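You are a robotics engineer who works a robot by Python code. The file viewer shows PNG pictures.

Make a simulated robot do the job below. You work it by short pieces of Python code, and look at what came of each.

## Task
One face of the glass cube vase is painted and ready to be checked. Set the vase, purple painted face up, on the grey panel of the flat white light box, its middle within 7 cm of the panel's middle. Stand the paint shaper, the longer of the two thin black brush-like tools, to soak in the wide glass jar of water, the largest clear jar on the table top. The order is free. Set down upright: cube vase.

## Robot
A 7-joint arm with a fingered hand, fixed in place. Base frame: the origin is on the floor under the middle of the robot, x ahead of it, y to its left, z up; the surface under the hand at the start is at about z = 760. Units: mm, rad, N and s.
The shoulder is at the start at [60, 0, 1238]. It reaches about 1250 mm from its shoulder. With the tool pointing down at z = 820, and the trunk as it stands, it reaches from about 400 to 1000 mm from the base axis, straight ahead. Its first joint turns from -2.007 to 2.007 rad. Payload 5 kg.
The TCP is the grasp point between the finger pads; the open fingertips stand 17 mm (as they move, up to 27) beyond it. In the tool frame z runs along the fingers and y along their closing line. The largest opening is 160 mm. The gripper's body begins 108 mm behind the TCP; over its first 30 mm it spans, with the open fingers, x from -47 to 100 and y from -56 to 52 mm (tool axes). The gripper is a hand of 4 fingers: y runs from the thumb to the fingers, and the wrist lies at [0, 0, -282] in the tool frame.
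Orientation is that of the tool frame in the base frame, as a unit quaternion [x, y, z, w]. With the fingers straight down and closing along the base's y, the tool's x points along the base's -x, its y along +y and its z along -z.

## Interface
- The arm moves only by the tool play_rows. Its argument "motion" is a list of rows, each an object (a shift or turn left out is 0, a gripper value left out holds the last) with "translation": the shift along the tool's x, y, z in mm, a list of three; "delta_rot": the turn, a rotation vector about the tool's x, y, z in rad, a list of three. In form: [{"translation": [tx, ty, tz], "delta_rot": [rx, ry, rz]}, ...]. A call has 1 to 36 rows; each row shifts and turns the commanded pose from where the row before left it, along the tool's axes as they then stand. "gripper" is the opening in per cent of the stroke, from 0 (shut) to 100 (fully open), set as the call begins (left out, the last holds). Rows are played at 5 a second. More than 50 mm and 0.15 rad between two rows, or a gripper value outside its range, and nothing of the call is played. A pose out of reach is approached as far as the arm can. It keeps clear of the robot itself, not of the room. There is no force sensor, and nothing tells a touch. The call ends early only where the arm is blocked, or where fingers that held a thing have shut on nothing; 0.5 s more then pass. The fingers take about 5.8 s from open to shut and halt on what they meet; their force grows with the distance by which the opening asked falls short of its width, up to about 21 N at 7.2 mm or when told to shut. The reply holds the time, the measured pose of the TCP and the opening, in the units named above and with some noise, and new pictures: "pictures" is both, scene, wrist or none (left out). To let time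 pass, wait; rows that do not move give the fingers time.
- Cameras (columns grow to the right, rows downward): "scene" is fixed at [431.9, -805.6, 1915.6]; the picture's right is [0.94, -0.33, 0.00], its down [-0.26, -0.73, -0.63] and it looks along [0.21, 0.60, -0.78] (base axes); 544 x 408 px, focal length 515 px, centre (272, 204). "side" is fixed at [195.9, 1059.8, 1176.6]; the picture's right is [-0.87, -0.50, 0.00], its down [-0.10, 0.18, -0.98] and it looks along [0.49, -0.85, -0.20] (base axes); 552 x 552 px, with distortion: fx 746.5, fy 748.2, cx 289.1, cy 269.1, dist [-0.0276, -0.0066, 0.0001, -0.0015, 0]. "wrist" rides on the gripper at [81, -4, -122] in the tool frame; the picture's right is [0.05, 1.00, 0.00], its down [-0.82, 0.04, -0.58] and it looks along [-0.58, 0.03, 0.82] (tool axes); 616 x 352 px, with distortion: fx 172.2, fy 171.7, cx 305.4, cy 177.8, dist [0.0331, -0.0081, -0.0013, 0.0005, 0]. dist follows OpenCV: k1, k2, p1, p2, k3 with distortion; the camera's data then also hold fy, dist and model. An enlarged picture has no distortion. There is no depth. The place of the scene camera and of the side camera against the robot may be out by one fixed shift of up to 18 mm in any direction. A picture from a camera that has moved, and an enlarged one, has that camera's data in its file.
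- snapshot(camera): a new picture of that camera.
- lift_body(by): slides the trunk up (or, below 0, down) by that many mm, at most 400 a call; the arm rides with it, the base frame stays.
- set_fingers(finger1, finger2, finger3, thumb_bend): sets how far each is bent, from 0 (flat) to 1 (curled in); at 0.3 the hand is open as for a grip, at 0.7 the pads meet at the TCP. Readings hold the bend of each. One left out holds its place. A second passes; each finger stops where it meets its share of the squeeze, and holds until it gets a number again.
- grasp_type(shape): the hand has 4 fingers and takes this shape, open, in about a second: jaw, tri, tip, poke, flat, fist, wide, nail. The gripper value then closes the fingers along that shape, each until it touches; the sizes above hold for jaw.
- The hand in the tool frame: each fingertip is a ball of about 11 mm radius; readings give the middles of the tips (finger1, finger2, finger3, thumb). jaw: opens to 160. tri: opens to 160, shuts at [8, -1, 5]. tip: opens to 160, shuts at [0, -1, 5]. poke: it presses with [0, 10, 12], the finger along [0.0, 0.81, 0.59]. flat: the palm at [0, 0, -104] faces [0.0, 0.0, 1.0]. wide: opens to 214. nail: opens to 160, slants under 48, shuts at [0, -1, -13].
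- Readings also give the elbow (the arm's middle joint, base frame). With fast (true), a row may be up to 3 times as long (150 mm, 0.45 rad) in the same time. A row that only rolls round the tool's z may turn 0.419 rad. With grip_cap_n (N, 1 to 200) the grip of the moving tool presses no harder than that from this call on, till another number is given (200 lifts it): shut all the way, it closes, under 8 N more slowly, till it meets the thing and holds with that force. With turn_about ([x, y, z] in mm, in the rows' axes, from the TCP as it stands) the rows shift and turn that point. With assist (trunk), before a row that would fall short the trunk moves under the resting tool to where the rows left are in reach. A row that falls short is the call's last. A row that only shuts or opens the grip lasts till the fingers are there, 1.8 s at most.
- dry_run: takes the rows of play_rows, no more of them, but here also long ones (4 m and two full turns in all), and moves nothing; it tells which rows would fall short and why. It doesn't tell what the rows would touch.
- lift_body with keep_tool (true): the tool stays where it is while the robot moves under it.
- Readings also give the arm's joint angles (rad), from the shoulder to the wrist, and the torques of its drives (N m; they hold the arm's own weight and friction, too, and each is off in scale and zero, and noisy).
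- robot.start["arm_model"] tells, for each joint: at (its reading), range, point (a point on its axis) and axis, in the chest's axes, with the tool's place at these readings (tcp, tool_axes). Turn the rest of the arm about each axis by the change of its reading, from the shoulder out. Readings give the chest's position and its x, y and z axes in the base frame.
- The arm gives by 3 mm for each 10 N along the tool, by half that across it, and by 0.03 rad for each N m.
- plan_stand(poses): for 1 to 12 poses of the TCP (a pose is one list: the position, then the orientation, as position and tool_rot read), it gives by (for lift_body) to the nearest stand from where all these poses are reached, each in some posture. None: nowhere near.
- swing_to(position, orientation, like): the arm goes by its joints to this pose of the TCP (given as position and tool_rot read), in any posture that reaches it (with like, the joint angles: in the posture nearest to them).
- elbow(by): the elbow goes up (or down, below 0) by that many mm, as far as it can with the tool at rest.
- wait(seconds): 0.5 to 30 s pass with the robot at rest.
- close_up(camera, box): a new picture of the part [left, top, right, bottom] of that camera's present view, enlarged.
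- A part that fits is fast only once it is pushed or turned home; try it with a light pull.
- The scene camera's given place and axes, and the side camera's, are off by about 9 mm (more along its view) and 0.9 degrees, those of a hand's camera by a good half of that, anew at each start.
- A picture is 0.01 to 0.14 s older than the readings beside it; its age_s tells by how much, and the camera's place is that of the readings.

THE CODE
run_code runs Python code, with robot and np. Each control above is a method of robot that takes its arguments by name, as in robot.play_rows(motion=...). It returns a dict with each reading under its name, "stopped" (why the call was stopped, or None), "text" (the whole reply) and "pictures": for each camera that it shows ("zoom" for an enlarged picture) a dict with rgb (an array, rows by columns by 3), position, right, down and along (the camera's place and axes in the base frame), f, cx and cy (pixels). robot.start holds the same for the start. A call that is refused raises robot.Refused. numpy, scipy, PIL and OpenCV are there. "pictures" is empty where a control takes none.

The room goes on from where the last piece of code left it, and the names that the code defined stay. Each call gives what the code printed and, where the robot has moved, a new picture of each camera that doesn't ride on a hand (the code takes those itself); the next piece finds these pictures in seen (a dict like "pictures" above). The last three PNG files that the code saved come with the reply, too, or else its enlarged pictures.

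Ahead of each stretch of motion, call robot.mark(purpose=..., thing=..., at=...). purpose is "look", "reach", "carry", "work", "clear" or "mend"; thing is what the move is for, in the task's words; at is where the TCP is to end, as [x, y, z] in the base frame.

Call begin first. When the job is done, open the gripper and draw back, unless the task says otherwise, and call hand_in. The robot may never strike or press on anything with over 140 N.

Request:
begin()

```text
The code runs in /workdir/runs/start0.
t: 0.0
position: [734.1, 65.2, 1096.4]
tool_rot: [0.0, 1.0, 0.0, 0.0]
finger_gap: 159.9
shape: jaw
bend: [0.3, 0.3, 0.3, 0.3]
fingertips: [[30.3, 90.0, 7.3], [0.1, 89.7, 6.9], [-30.4, 90.1, 7.0], [-0.2, -91.7, 3.8]]
joint angles: [0.075, 0.557, 0.232, 1.724, -0.159, 0.878, -1.346]
joint torques: [0.73, -39.51, 3.47, -10.57, 0.35, -0.05, 0.23]
elbow: [361.4, -11.1, 1639.6]
trunk travel left (down, up): [-593.0, 397.0]
chest position: [0.5, 0.1, 1237.6]
chest axes: [[1.0, -0.0002, -0.0001], [0.0002, 1.0, -0.0001], [0.0001, 0.0001, 1.0]]
at 0 s; pictures: scene, side
```

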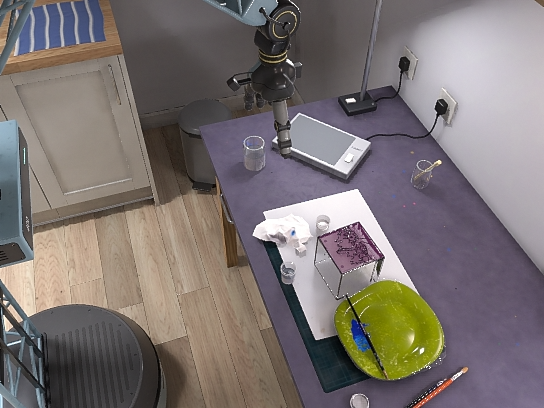

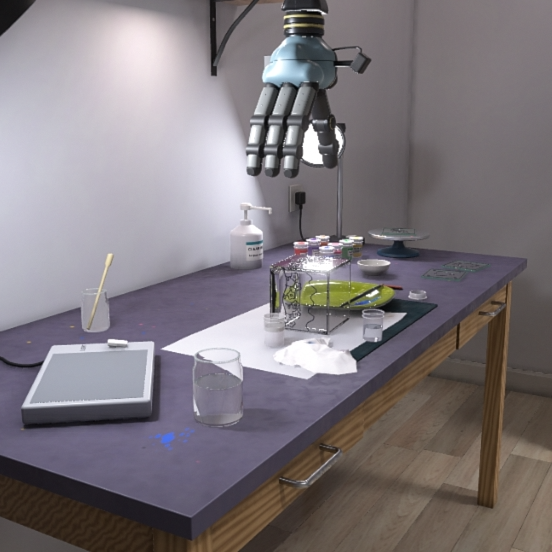

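```python
import numpy as np, cv2
from PIL import Image
print(robot.start.keys())
print(robot.start['arm_model'])
for k,p in robot.start['pictures'].items():
    print(k,{a:b for a,b in p.items() if a!='rgb'})
def save(p,name):
    Image.fromarray(np.asarray(p['rgb']).astype(np.uint8)).save(name)
r=robot.close_up(camera='scene',box=[290,200,470,408]); z1=r['pictures']['zoom']; save(z1,'z1.png'); print({a:b for a,b in z1.items() if a!='rgb'}, z1['rgb'].shape)
r=robot.close_up(camera='side',box=[250,220,430,370]); z2=r['pictures']['zoom']; save(z2,'z2.png');print({a:b for a,b in z2.items() if a!='rgb'}, z2['rgb'].shape)
r=robot.snapshot(camera='wrist'); w0=r['pictures']['wrist']; save(w0,'w0.png');print({a:b for a,b in w0.items() if a!='rgb'}, w0['rgb'].shape)
```

```text
dict_keys(['stopped', 'text', 't', 'position', 'tool_rot', 'finger_gap', 'shape', 'bend', 'fingertips', 'joint angles', 'joint torques', 'elbow', 'trunk travel left (down, up)', 'chest position', 'chest axes', 'pictures', 'arm_model'])
{'at': [0.0747, 0.55728, 0.23195, 1.72386, -0.15795, 0.87877, -1.346], 'range': [[-1.95477, 1.95477], [-0.31416, 2.70526], [-2.56563, 2.56563], [0.03491, 2.56563], [-2.86234, 2.86234], [-2.00713, 2.00713], [-3.00197, 3.00197]], 'point': [[59.9, -0.1, -99.9], [59.9, -0.1, 0.1], [138.9, -6.0, 127.2], [359.4, -12.6, 401.5], [498.2, 12.2, 340.3], [733.4, 66.0, 140.4], [733.4, 66.0, 70.4]], 'axis': [[0.0001, 0.0001, -1.0], [0.0746, 0.9972, 0.0001], [0.5273, -0.0395, 0.8488], [-0.122, 0.9851, 0.1216], [0.7507, 0.1717, -0.638], [-0.2226, 0.9749, 0.0005], [0.0001, 0.0005, -1.0]], 'slides': [False, False, False, False, False, False, False], 'tcp': [733.4, 66.1, -141.3], 'tool_axes': [[-1.0, 0.0002, -0.0001], [0.0002, 1.0, 0.0005], [0.0001, 0.0005, -1.0]]}
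scene {'position': array([ 431.9, -805.6, 1915.6]), 'right': array([ 0.944, -0.33 ,  0.   ]), 'down': array([-0.2561, -0.7327, -0.6305]), 'along': array([ 0.2081,  0.5952, -0.7762]), 'f': 514.8, 'cx': 272.0, 'cy': 204.0, 'age_s': 0.035}
wrist {'position': array([ 653.8,   61.5, 1218.9]), 'right': array([-0.051 ,  0.9987,  0.    ]), 'down': array([0.8151, 0.0416, 0.5778]), 'along': array([ 0.577 ,  0.0295, -0.8161]), 'f': 172.2, 'cx': 305.4, 'cy': 177.8, 'fy': 171.7, 'dist': array([ 0.0331, -0.0081, -0.0013,  0.0005,  0.    ]), 'model': 'radial', 'age_s': 0.031}
side {'position': array([ 195.9, 1059.8, 1176.6]), 'right': array([-0.868 , -0.4966,  0.    ]), 'down': array([-0.1007,  0.1759, -0.9792]), 'along': array([ 0.4863, -0.85  , -0.2027]), 'f': 746.5, 'cx': 289.1, 'cy': 269.1, 'fy': 748.2, 'dist': array([-0.0276, -0.0066,  0.0001, -0.0015,  0.    ]), 'model': 'radial', 'age_s': 0.043}
{'position': array([ 431.9, -805.6, 1915.6]), 'right': array([ 0.944, -0.33 ,  0.   ]), 'down': array([-0.2561, -0.7327, -0.6305]), 'along': array([ 0.2081,  0.5952, -0.7762]), 'f': 1009.7, 'cx': 60.2, 'cy': 7.8, 'age_s': 0.035} (408, 544, 3)
{'position': array([ 195.9, 1059.8, 1176.6]), 'right': array([-0.868 , -0.4966,  0.    ]), 'down': array([-0.1007,  0.1759, -0.9792]), 'along': array([ 0.4863, -0.85  , -0.2027]), 'f': 2285.1, 'cx': 119.5, 'cy': 196.6, 'age_s': 0.043} (552, 552, 3)
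{'position': array([ 653.8,   61.5, 1218.9]), 'right': array([-0.051 ,  0.9987,  0.    ]), 'down': array([0.8151, 0.0416, 0.5778]), 'along': array([ 0.577 ,  0.0295, -0.8161]), 'f': 172.2, 'cx': 305.4, 'cy': 177.8, 'fy': 171.7, 'dist': array([ 0.0331, -0.0081, -0.0013,  0.0005,  0.    ]), 'model': 'radial', 'age_s': 0.031} (352, 616, 3)
at 0 s; pictures: z1.png, z2.png, w0.png
```

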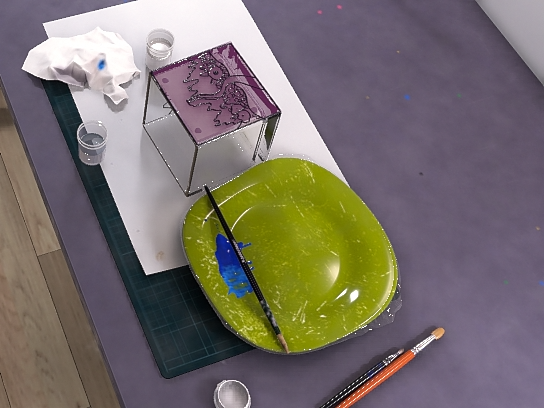

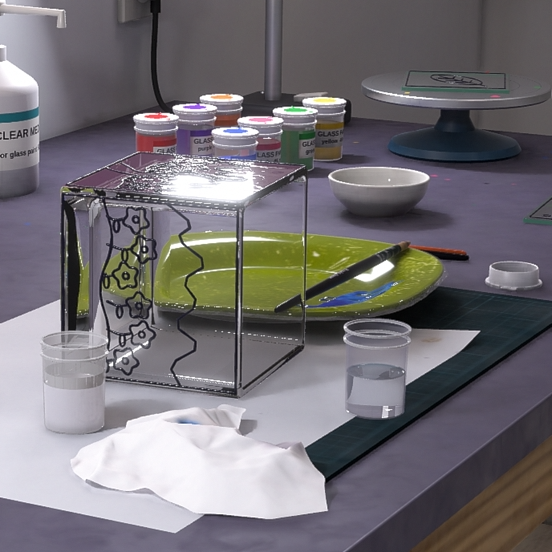

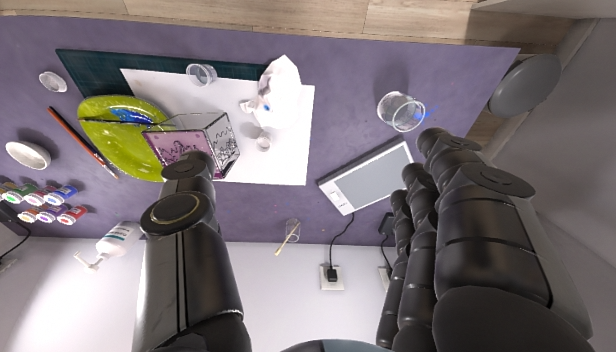

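```python
def zoom(cam,box,name,scale=2):
    r=robot.close_up(camera=cam,box=box); z=r['pictures']['zoom']
    im=Image.fromarray(np.asarray(z['rgb']).astype(np.uint8))
    im=im.resize((im.width*scale,im.height*scale),Image.LANCZOS); im.save(name)
    z=dict(z); z['f']*=scale; z['cx']=(z['cx']+0.5)*scale-0.5; z['cy']=(z['cy']+0.5)*scale-0.5; z['rgb']=np.asarray(im)
    if 'fy' in z: z['fy']*=scale
    print(name,{a:b for a,b in z.items() if a in('f','cx','cy')}, z['rgb'].shape)
    return z
sv=zoom('scene',[300,212,400,304],'a.png')
dv=zoom('side',[260,245,360,345],'b.png')
wv=zoom('wrist',[30,70,250,195],'c.png')
```

```text
a.png {'f': 4565.6, 'cx': -147.3, 'cy': -70.5} (816, 1088, 3)
b.png {'f': 8236.6, 'cx': 321.3, 'cy': 267.1} (1104, 1104, 3)
c.png {'f': 983.0, 'cx': 1536.7, 'cy': 607.3} (706, 1232, 3)
at 0 s; pictures: a.png, b.png, c.png
```

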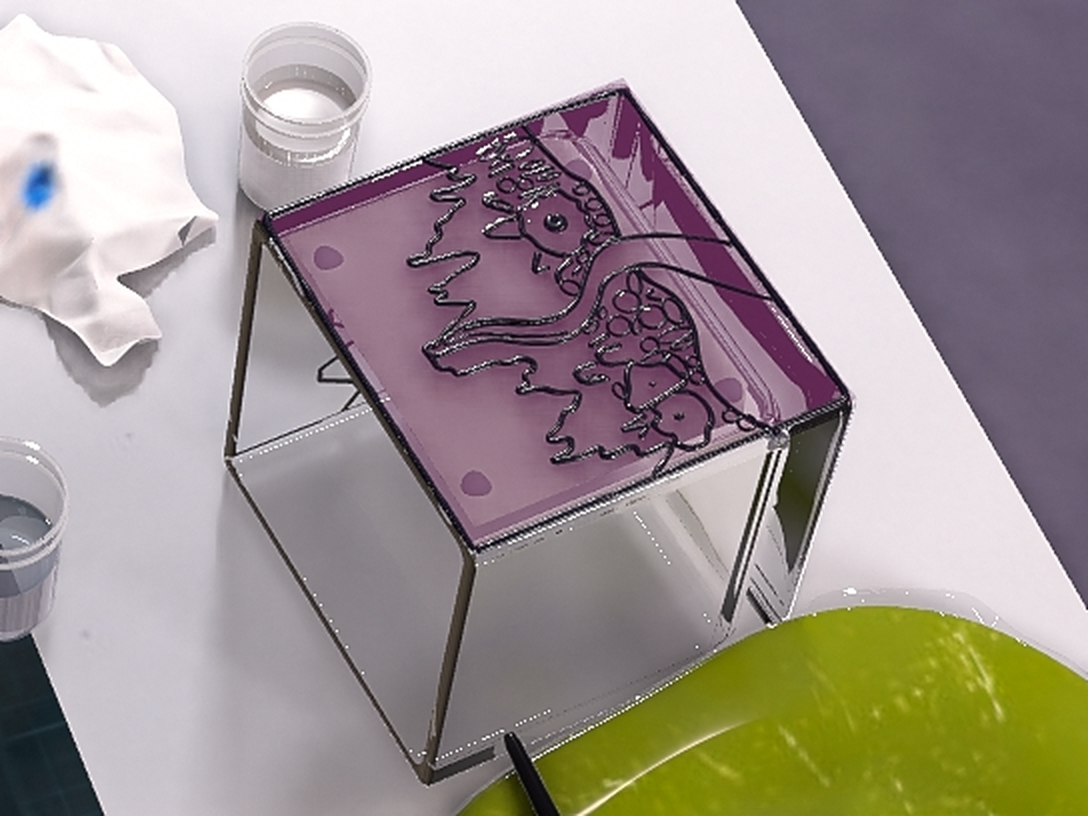

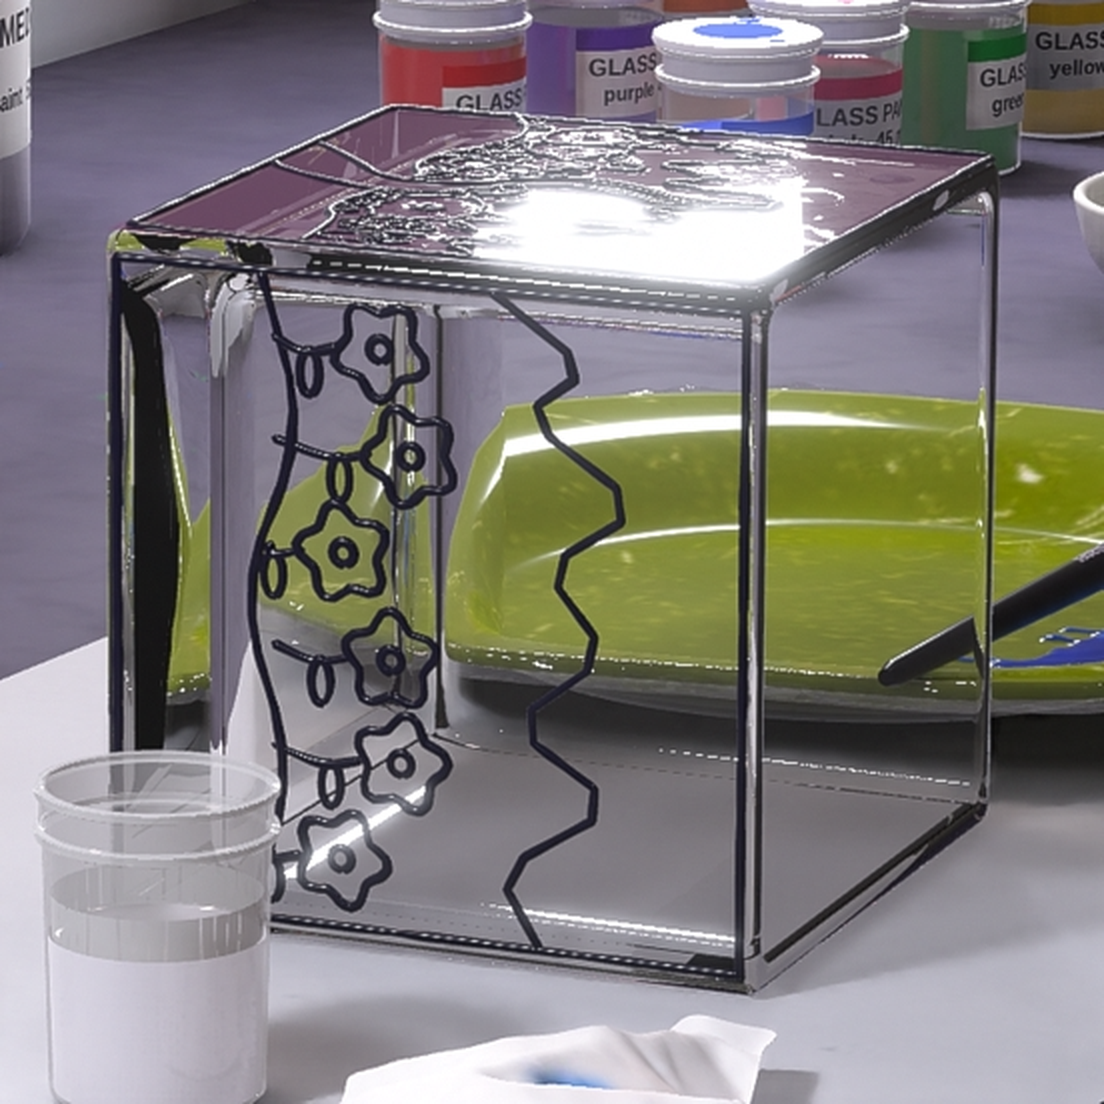

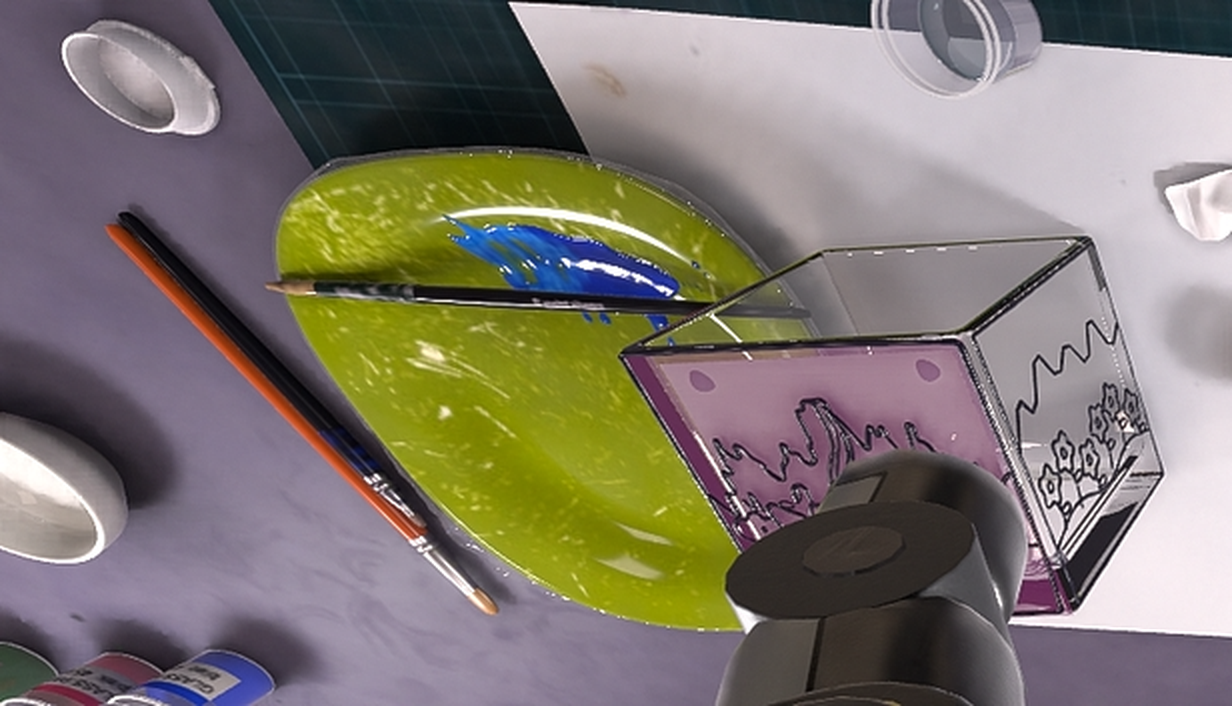

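```python
sp=zoom('scene',[325,280,455,390],'a.png')
dp=zoom('side',[320,255,420,335],'b.png')
wp=zoom('wrist',[65,85,175,148],'c.png')
```

```text
a.png {'f': 3818.6, 'cx': -330.9, 'cy': -563.3} (816, 1088, 3)
b.png {'f': 8222.4, 'cx': -339.9, 'cy': 267.1} (1104, 1104, 3)
c.png {'f': 1950.4, 'cx': 2658.5, 'cy': 1029.5} (706, 1232, 3)
at 0 s; pictures: a.png, b.png, c.png
```

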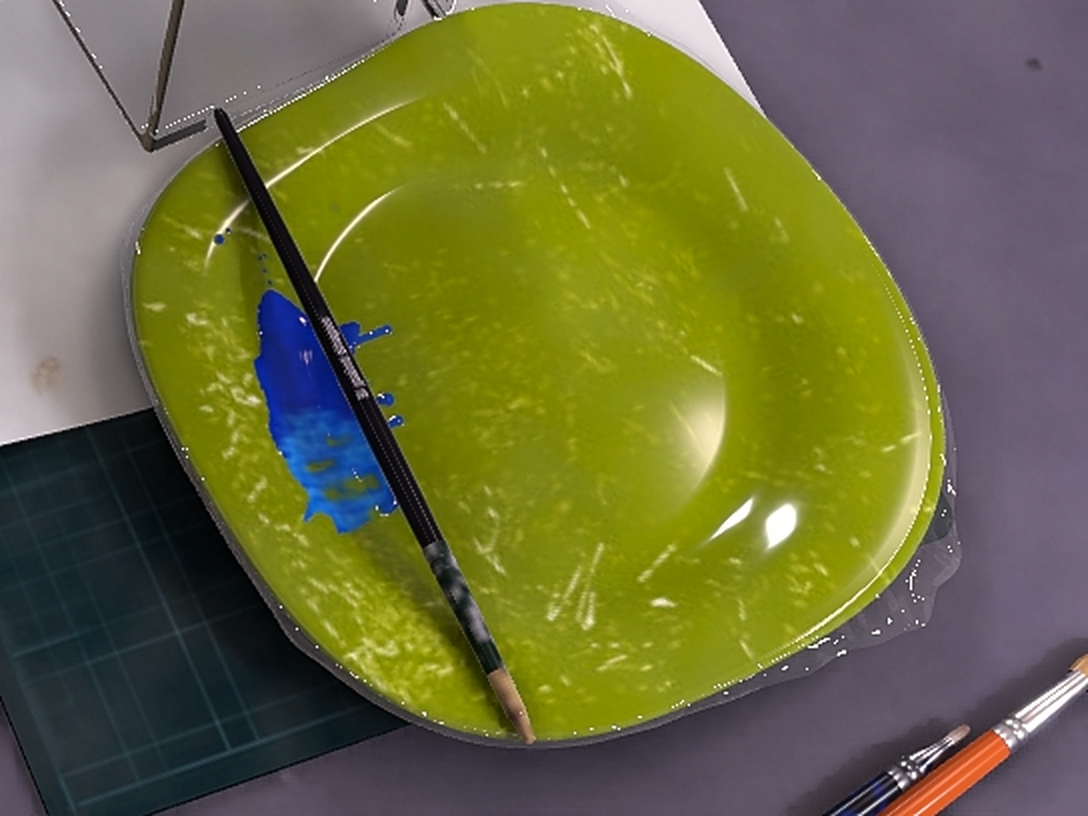

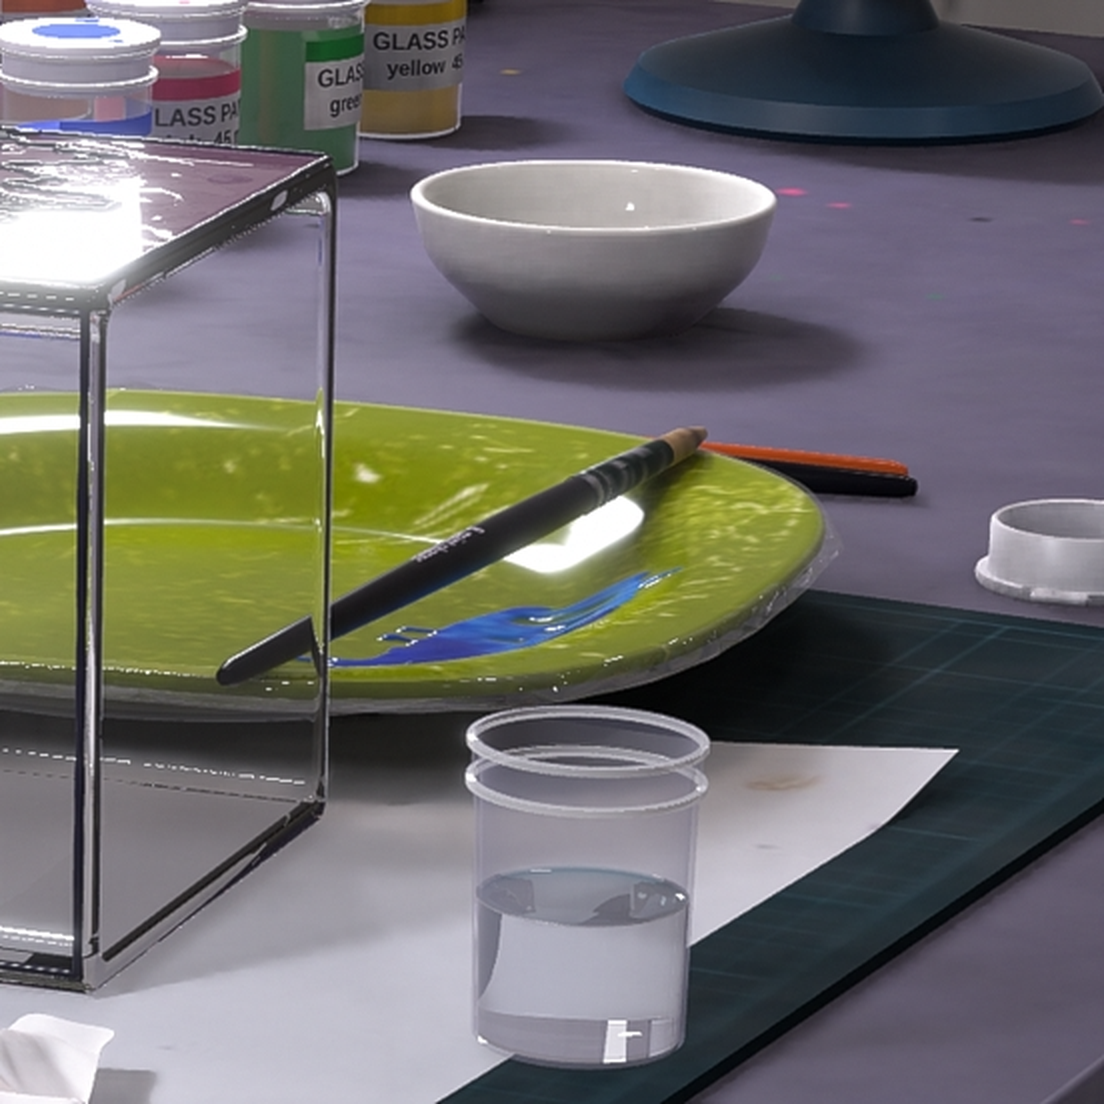

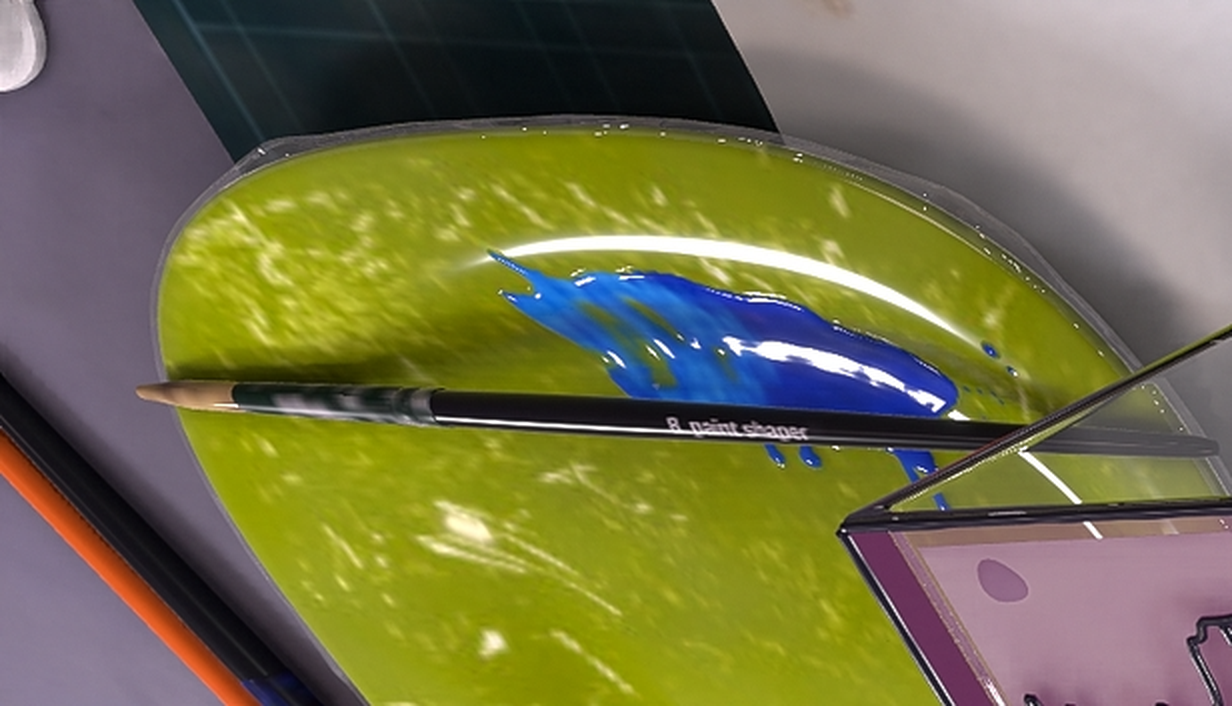

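```python
sl=zoom('scene',[232,95,382,200],'a.png')
dl=zoom('side',[10,270,260,470],'b.png')
wl=zoom('wrist',[300,80,450,225],'c.png')
```

```text
a.png {'f': 3733.8, 'cx': 290.7, 'cy': 818.3} (816, 1088, 3)
b.png {'f': 3281.6, 'cx': 1232.1, 'cy': 107.9} (1104, 1104, 3)
c.png {'f': 843.2, 'cx': 282.7, 'cy': 474.9} (706, 1232, 3)
at 0 s; pictures: a.png, b.png, c.png
```

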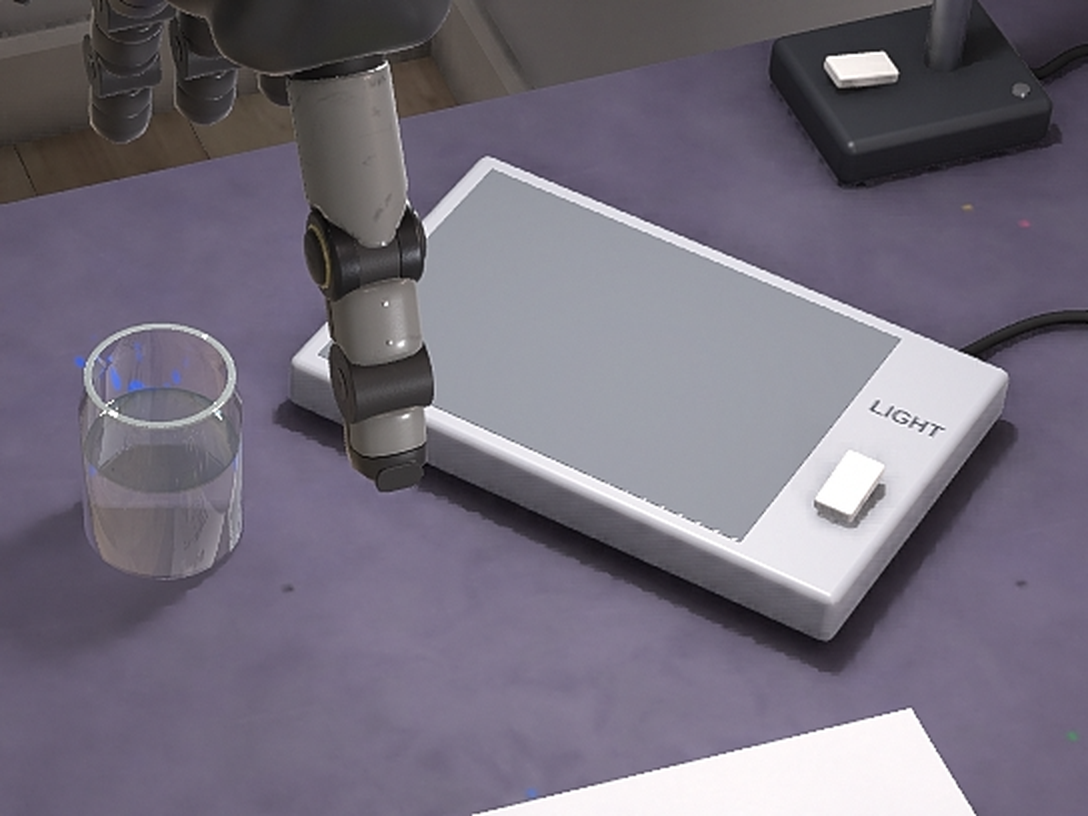

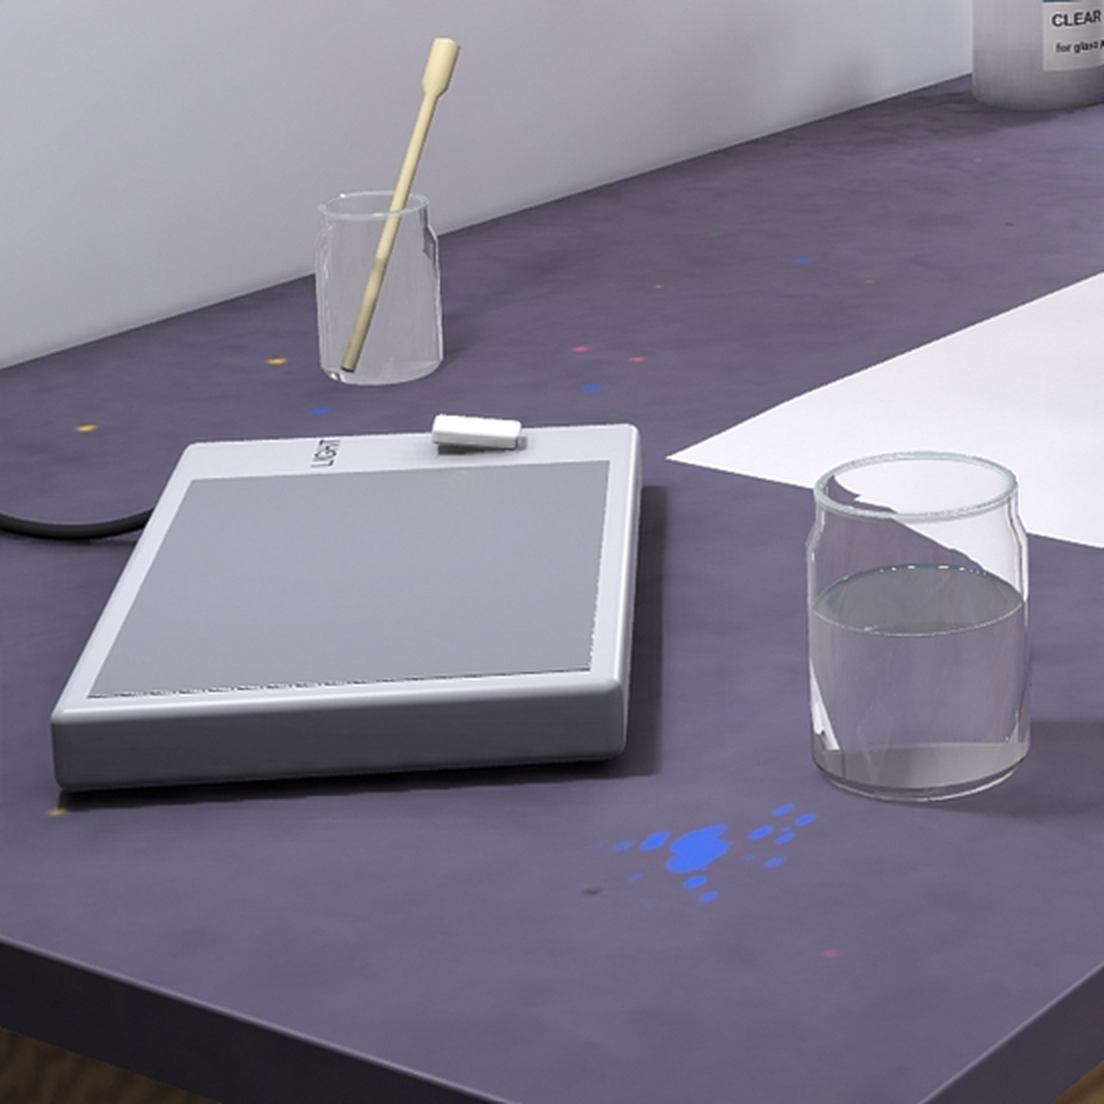

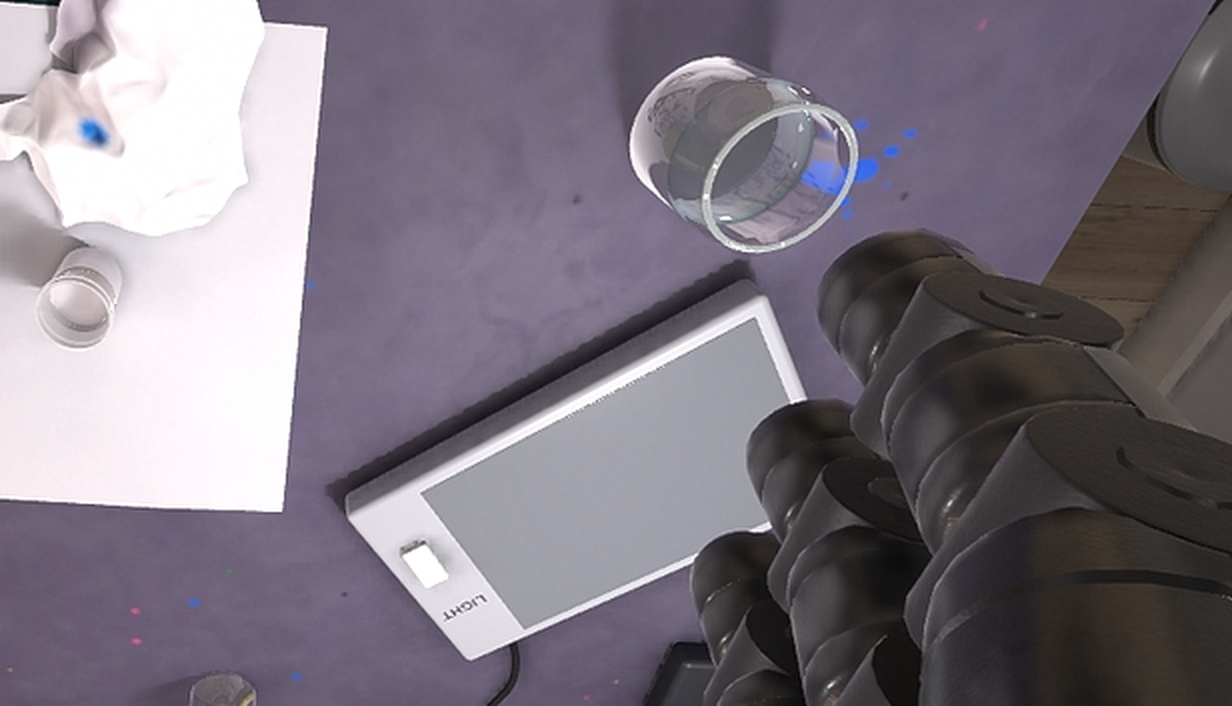

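```python
from scipy.spatial.transform import Rotation as Rot
from scipy.optimize import least_squares
def camR(p): 
    M=np.array([p['right'],p['down'],p['along']]).T
    u,s,vt=np.linalg.svd(M); return u@vt
for v in (sv,sp,sl): v['cam']='scene'
for v in (dv,dp,dl): v['cam']='side'
for v in (wv,wp,wl): v['cam']='wrist'
obs={
'A':[(sv,262,215),(dv,765,293),(wv,968,337)],
'B':[(sv,474,553),(dv,995,157),(wv,620,355)],
'C':[(sv,852,402),(dv,388,104)],
'D':[(sv,623,80),(dv,115,232),(wv,1070,615)],
'Ab':[(sv,226,462),(dv,755,993),(wv,1092,237)],
'Bb':[(sv,425,784),(dv,985,812),(wv,822,251)],
'tip':[(sp,531,744),(dp,706,432),(wp,136,391)],
'end':[(sp,218,110),(dp,218,678),(wp,1217,446)],
'fer':[(sp,435,548),(dp,588,491),(wp,433,405)],
'fer2':[(sp,497,672),(dp,668,447),(wp,234,396)],
'P1':[(sl,741,541),(dl,609,461),(wl,421,491)],
'P2':[(sl,900,339),(dl,191,479),(wl,525,629)],
'P3':[(sl,493,168),(dl,89,697)],
'P4':[(sl,318,354),(dl,589,670),(wl,756,317)],
'paper':[(sl,911,708),(dl,666,458),(wl,282,512)],
'paper2':[(dp,958,749),(wv,510,3)],
't_green':[(sl,1072,736),(dl,613,414),(wl,230,571)],
't_d1':[(sl,288,588),(wl,577,199)],
't_d2':[(sl,1021,583),(wl,345,594)],
't_b':[(sl,531,792),(wl,311,286)],
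't_r':[(dl,829,953),(wl,983,24)],
't_d3':[(dl,591,891),(wl,905,196)],
't_p1':[(dl,580,349),(wl,136,641)],
't_p2':[(dl,637,359),(wl,135,611)],
't_b2':[(dl,591,388),(wl,194,603)],
't_b3':[(dl,319,410),(wl,297,677)],
't_y':[(sl,967,208),(wl,615,682)],
't_p3':[(sl,1025,223),(wl,587,698)],
}
CORR={c:np.zeros(6) for c in('scene','side','wrist')}
def pose(p,corr=None):
    corr=CORR if corr is None else corr
    c=corr[p['cam']]; R=camR(p)
    return np.array(p['position'])+R@c[:3], R@Rot.from_rotvec(c[3:]).as_matrix()
def proj(p,X,corr=None):
    o,R=pose(p,corr); q=(np.asarray(X)-o)@R
    x=q[...,0]/q[...,2]; y=q[...,1]/q[...,2]
    if 'dist' in p:
        k1,k2,p1,p2,k3=p['dist']; r2=x*x+y*y; rad=1+k1*r2+k2*r2*r2+k3*r2**3
        x,y=x*rad+2*p1*x*y+p2*(r2+2*x*x), y*rad+p1*(r2+2*y*y)+2*p2*x*y
    return np.stack([p['f']*x+p['cx'],p.get('fy',p['f'])*y+p['cy']],-1)
def ray(p,u,v,corr=None):
    o,R=pose(p,corr); d=R@np.array([(u-p['cx'])/p['f'],(v-p['cy'])/p.get('fy',p['f']),1]); return o,d/np.linalg.norm(d)
def tri(ob,corr=None):
    A=np.zeros((3,3));b=np.zeros(3)
    for p,u,v in ob:
        o,d=ray(p,u,v,corr);M=np.eye(3)-np.outer(d,d);A+=M;b+=M@o
    X=np.linalg.solve(A,b)
    return X,[float(np.round(np.linalg.norm(np.cross(X-ray(p,u,v,corr)[0],ray(p,u,v,corr)[1])),1)) for p,u,v in ob]
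def onz(p,u,v,z):
    o,d=ray(p,u,v); return o+d*(z-o[2])/d[2]
np.set_printoptions(precision=1,suppress=True,linewidth=150)
for k,ob in obs.items(): print(k,*tri(ob))
def BA(obs,known={}):
    names=list(obs); X0=np.array([tri(obs[k])[0] if len(obs[k])>1 else known[k][0] for k in names])
    def unpack(x): return {'scene':x[0:6],'side':x[6:12],'wrist':x[12:18]},x[18:21],x[21],x[22:].reshape(-1,3)
    def res(x):
        corr,sh,zt,X=unpack(x); r=[]
        for k,Xk in zip(names,X):
            s=1.2 if k in('A','B','C','D','Ab','Bb') else 0.5
            for p,u,v in obs[k]:
                o,d=ray(p,u,v,corr); r+=list(np.cross(Xk-o,d)/s)
            if k.startswith('t_'): r.append((Xk[2]-zt)/0.3)
            if k in known: r+=list((Xk-known[k][0])/known[k][1])
        for c,p in(('scene',sv),('side',dv)):
            r+=list((corr[c][:3]-camR(p).T@sh)/np.array([5,5,8])); r+=list(corr[c][3:]/0.01)
        r+=list(sh/7); r+=list(corr['wrist'][:3]/np.array([2.7,2.7,4.5])); r+=list(corr['wrist'][3:]/0.0055)
        r.append((zt-760)/5)
        return np.array(r)
    x0=np.r_[CORR['scene'],CORR['side'],CORR['wrist'],0,0,0,760,X0.ravel()]
    s=least_squares(res,x0,x_scale='jac'); corr,sh,zt,X=unpack(s.x)
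    cov=np.linalg.inv(s.jac.T@s.jac); sd=np.sqrt(np.diag(cov))[22:].reshape(-1,3)
    print('cost',s.cost,'zt',zt,'shift',sh)
    for c in corr: print(c,corr[c][:3],np.degrees(corr[c][3:]).round(2).tolist())
    return corr,dict(zip(names,X)),dict(zip(names,sd)),zt
CORR,PT,SD,ZT=BA(obs)
for k in PT: print(k,PT[k],SD[k],tri(obs[k])[1])
```

```text
A [ 788.5 -138.1  885.3] [10.5, 12.6, 7.4]
B [ 800.9 -259.8  887.1] [10.9, 14.0, 5.9]
C [ 919.1 -252.2  889.8] [13.6, 13.6]
D [ 906.6 -127.4  885.2] [12.6, 13.6, 5.6]
Ab [ 786.8 -139.4  764. ] [12.5, 14.4, 8.2]
Bb [ 799.4 -260.4  765.6] [11.6, 15.0, 7.0]
tip [ 820.4 -492.6  788.9] [10.8, 15.5, 6.6]
end [ 821.8 -262.7  785.9] [12.2, 16.0, 7.9]
fer [ 819.9 -428.2  789.6] [10.4, 14.9, 6.7]
fer2 [ 819.9 -470.   790.4] [10.4, 15.1, 6.7]
P1 [969.6 157.1 788.4] [16.6, 14.8, 8.8]
P2 [1086.9  249.7  787.7] [19.3, 16.1, 8.4]
P3 [961.1 405.5 786. ] [14.9, 14.9]
P4 [839.1 320.7 790.3] [17.4, 12.3, 9.8]
paper [1013.6   71.6  758.2] [16.8, 15.4, 8.0]
paper2 [ 705.6 -317.1  788.4] [5.1, 5.1]
t_green [1070.4   36.5  757.9] [17.3, 16.3, 7.9]
t_d1 [801.4 248.2 703.3] [2.4, 2.4]
t_d2 [1098.   129.3  732.6] [9.2, 9.2]
t_b [853.9  89.  725.6] [4.4, 4.4]
t_r [696.5 397.3 770.9] [3.9, 3.9]
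t_d3 [777.7 399.8 770.4] [4.2, 4.2]
t_p1 [1143.3  -23.7  769.2] [8.5, 8.5]
t_p2 [1110.   -22.7  770. ] [8.1, 8.1]
t_b2 [1099.2   21.1  769.8] [7.7, 7.7]
t_b3 [1177.7  102.   768.7] [7.9, 7.9]
t_y [1179.7  358.1  736.8] [12.8, 12.8]
t_p3 [1201.6  340.6  735.9] [12.9, 12.9]
cost 20.62784618380812 zt 763.4899075156502 shift [-1.5  3.  -3.5]
scene [-5.3  0.6  2.7] [0.87, 0.13, -0.6]
side [-2.5  6.2 -1.3] [-0.12, 0.35, -0.29]
wrist [-0.5 -0.1  1.4] [-0.31, 0.11, -0.32]
A [ 786.4 -128.4  889.4] [3.4 3.1 3.2] [1.1, 1.5, 0.7]
B [ 798.9 -248.7  890.8] [3.5 3.4 3.2] [0.6, 0.1, 0.5]
C [ 915.3 -236.9  890.4] [3.8 3.5 3.3] [0.8, 0.8]
D [ 903.1 -117.5  889.9] [3.6 3.2 3.2] [0.5, 0.8, 0.9]
Ab [ 785.3 -129.7  768.9] [3.5 3.2 3.4] [0.2, 0.4, 0.5]
Bb [ 798.  -249.5  770.3] [3.7 3.4 3.5] [0.3, 0.4, 0.5]
tip [ 819.4 -479.9  792.5] [3.9 3.9 3.4] [0.2, 0.1, 0.2]
end [ 820.  -251.6  790.6] [3.6 3.3 3.3] [0.6, 1.1, 0.8]
fer [ 818.7 -415.9  793.5] [3.8 3.7 3.4] [0.4, 0.5, 0.2]
fer2 [ 818.9 -457.4  794.1] [3.9 3.8 3.4] [0.3, 0.4, 0.1]
P1 [966.6 165.1 793.1] [3.7 3.1 3.2] [0.7, 0.2, 0.8]
P2 [1083.3  257.7  792.9] [4.  3.4 3.3] [0.3, 0.3, 0.0]
P3 [953.6 420.7 792.7] [3.8 3.5 3.3] [0.4, 0.4]
P4 [837.1 329.  793.1] [3.5 3.3 3.2] [0.3, 0.1, 0.4]
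paper [1010.1   80.1  763.8] [3.8 3.2 3.3] [0.1, 0.2, 0.2]
paper2 [ 708.3 -332.9  774.7] [3.6 3.5 3.5] [0.1, 0.1]
t_green [1066.4   45.5  763.6] [4.  3.2 3.3] [0.2, 0.1, 0.2]
t_d1 [788.4 226.1 763.5] [3.4 3.  3.3] [0.1, 0.1]
t_d2 [1084.8  130.6  763.5] [4.1 3.3 3.3] [0.1, 0.1]
t_b [845.4  87.6 763.6] [3.5 2.9 3.3] [0.5, 0.5]
t_r [695.3 398.3 763.5] [3.5 3.4 3.3] [0.2, 0.2]
t_d3 [776.8 400.7 763.5] [3.5 3.4 3.3] [0.1, 0.1]
t_p1 [1143.9  -25.2  763.4] [4.3 3.4 3.3] [0.3, 0.3]
t_p2 [1111.2  -24.6  763.5] [4.2 3.4 3.3] [0.1, 0.1]
t_b2 [1100.1   19.5  763.5] [4.2 3.3 3.3] [0.1, 0.1]
t_b3 [1177.2  101.5  763.4] [4.4 3.4 3.3] [0.1, 0.1]
t_y [1167.8  356.8  763.5] [4.5 3.9 3.3] [0.1, 0.1]
t_p3 [1188.8  339.3  763.4] [4.6 3.9 3.3] [0.2, 0.2]
at 0 s; pictures: none, as the robot has not moved
```

```python
dh=zoom('side',[215,20,385,190],'a.png')
sh_=zoom('scene',[205,45,345,165],'b.png')
wh=zoom('wrist',[120,100,560,352],'c.png')
dh['cam']='side'; sh_['cam']='scene'; wh['cam']='wrist'
st=robot.start
def TR(r): return np.array(r['position']),Rot.from_quat(r['tool_rot']).as_matrix()
p0,R0=TR(st)
def draw(p,pts,name,rad=None,lines=()):
    im=np.ascontiguousarray(p['rgb']).astype(np.uint8).copy()
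    for X in pts:
        uv=proj(p,X); o,R=pose(p)
        rr=3 if rad is None else int(rad*p['f']/((X-o)@R[:,2]))
        cv2.circle(im,(int(round(uv[0])),int(round(uv[1]))),rr,(255,0,0),1,cv2.LINE_AA)
    for L in lines:
        cv2.polylines(im,[np.round(proj(p,np.array(L))).astype(np.int32)],False,(0,255,0),1,cv2.LINE_AA)
    Image.fromarray(im).save(name)
tips=[p0+R0@np.array(t) for t in st['fingertips']]
draw(dh,tips,'a.png',11);draw(sh_,tips,'b.png',11);draw(wh,tips,'c.png',11)
# jar rim fit
rim=[(sl,85,375),(sl,236,373),(sl,160,324),(sl,160,427),(dl,814,490),(dl,1018,481),(dl,915,451),(dl,915,520),(wl,703,205),(wl,858,148),(wl,812,102),(wl,755,251)]
def rr(x): return [np.linalg.norm(onz(p,u,v,x[2])[:2]-x[:2])-x[3] for p,u,v in rim]
s=least_squares(rr,[750,310,850,30]); print(s.x,s.fun); JAR=s.x
print('jar bottom front',onz(dl,920,801,ZT),onz(sl,165,579,ZT))
for k,ob in {'dot1':[(sp,386,399),(wp,810,457)],'dot2':[(sp,396,421),(wp,776,457)],'dot3':[(sp,219,239),(wp,990,350)],'tipblue':[(sp,303,521),(wp,489,253),(dp,683,569)],'dot4':[(sp,388,330),(wp,941,503),(dp,383,638)]}.items(): print(k,*tri(ob))
print('other black', onz(wv,122,215,ZT+4), onz(sp,969,729,ZT+4))
```

```text
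a.png {'f': 4828.2, 'cx': 480.3, 'cy': 1614.5} (1104, 1104, 3)
b.png {'f': 3500.4, 'cx': 524.1, 'cy': 1081.7} (816, 1088, 3)
c.png {'f': 489.0, 'cx': 520.3, 'cy': 219.7} (706, 1232, 3)
[749.5 277.2 852.9  31.4] [-0.4 -0.3 -1.  -0.5 -0.1 -0.6  1.9  1.8 -0.4 -0.  -0.1 -0.4]
jar bottom front [731.7 303.2 763.5] [740.5 247.7 763.5]
dot1 [ 833.6 -358.2  773.9] [0.2, 0.2]
dot2 [ 833.7 -366.1  773.8] [0.5, 0.5]
dot3 [ 801.6 -294.7  787.3] [0.2, 0.2]
tipblue [ 787.2 -392.   786.4] [0.7, 0.5, 0.6]
dot4 [ 838.4 -337.7  776.8] [4.9, 7.4, 10.5]
other black [ 800.9 -553.5  767.5] [ 957.3 -511.5  767.5]
at 0 s; pictures: a.png, b.png, c.png
```

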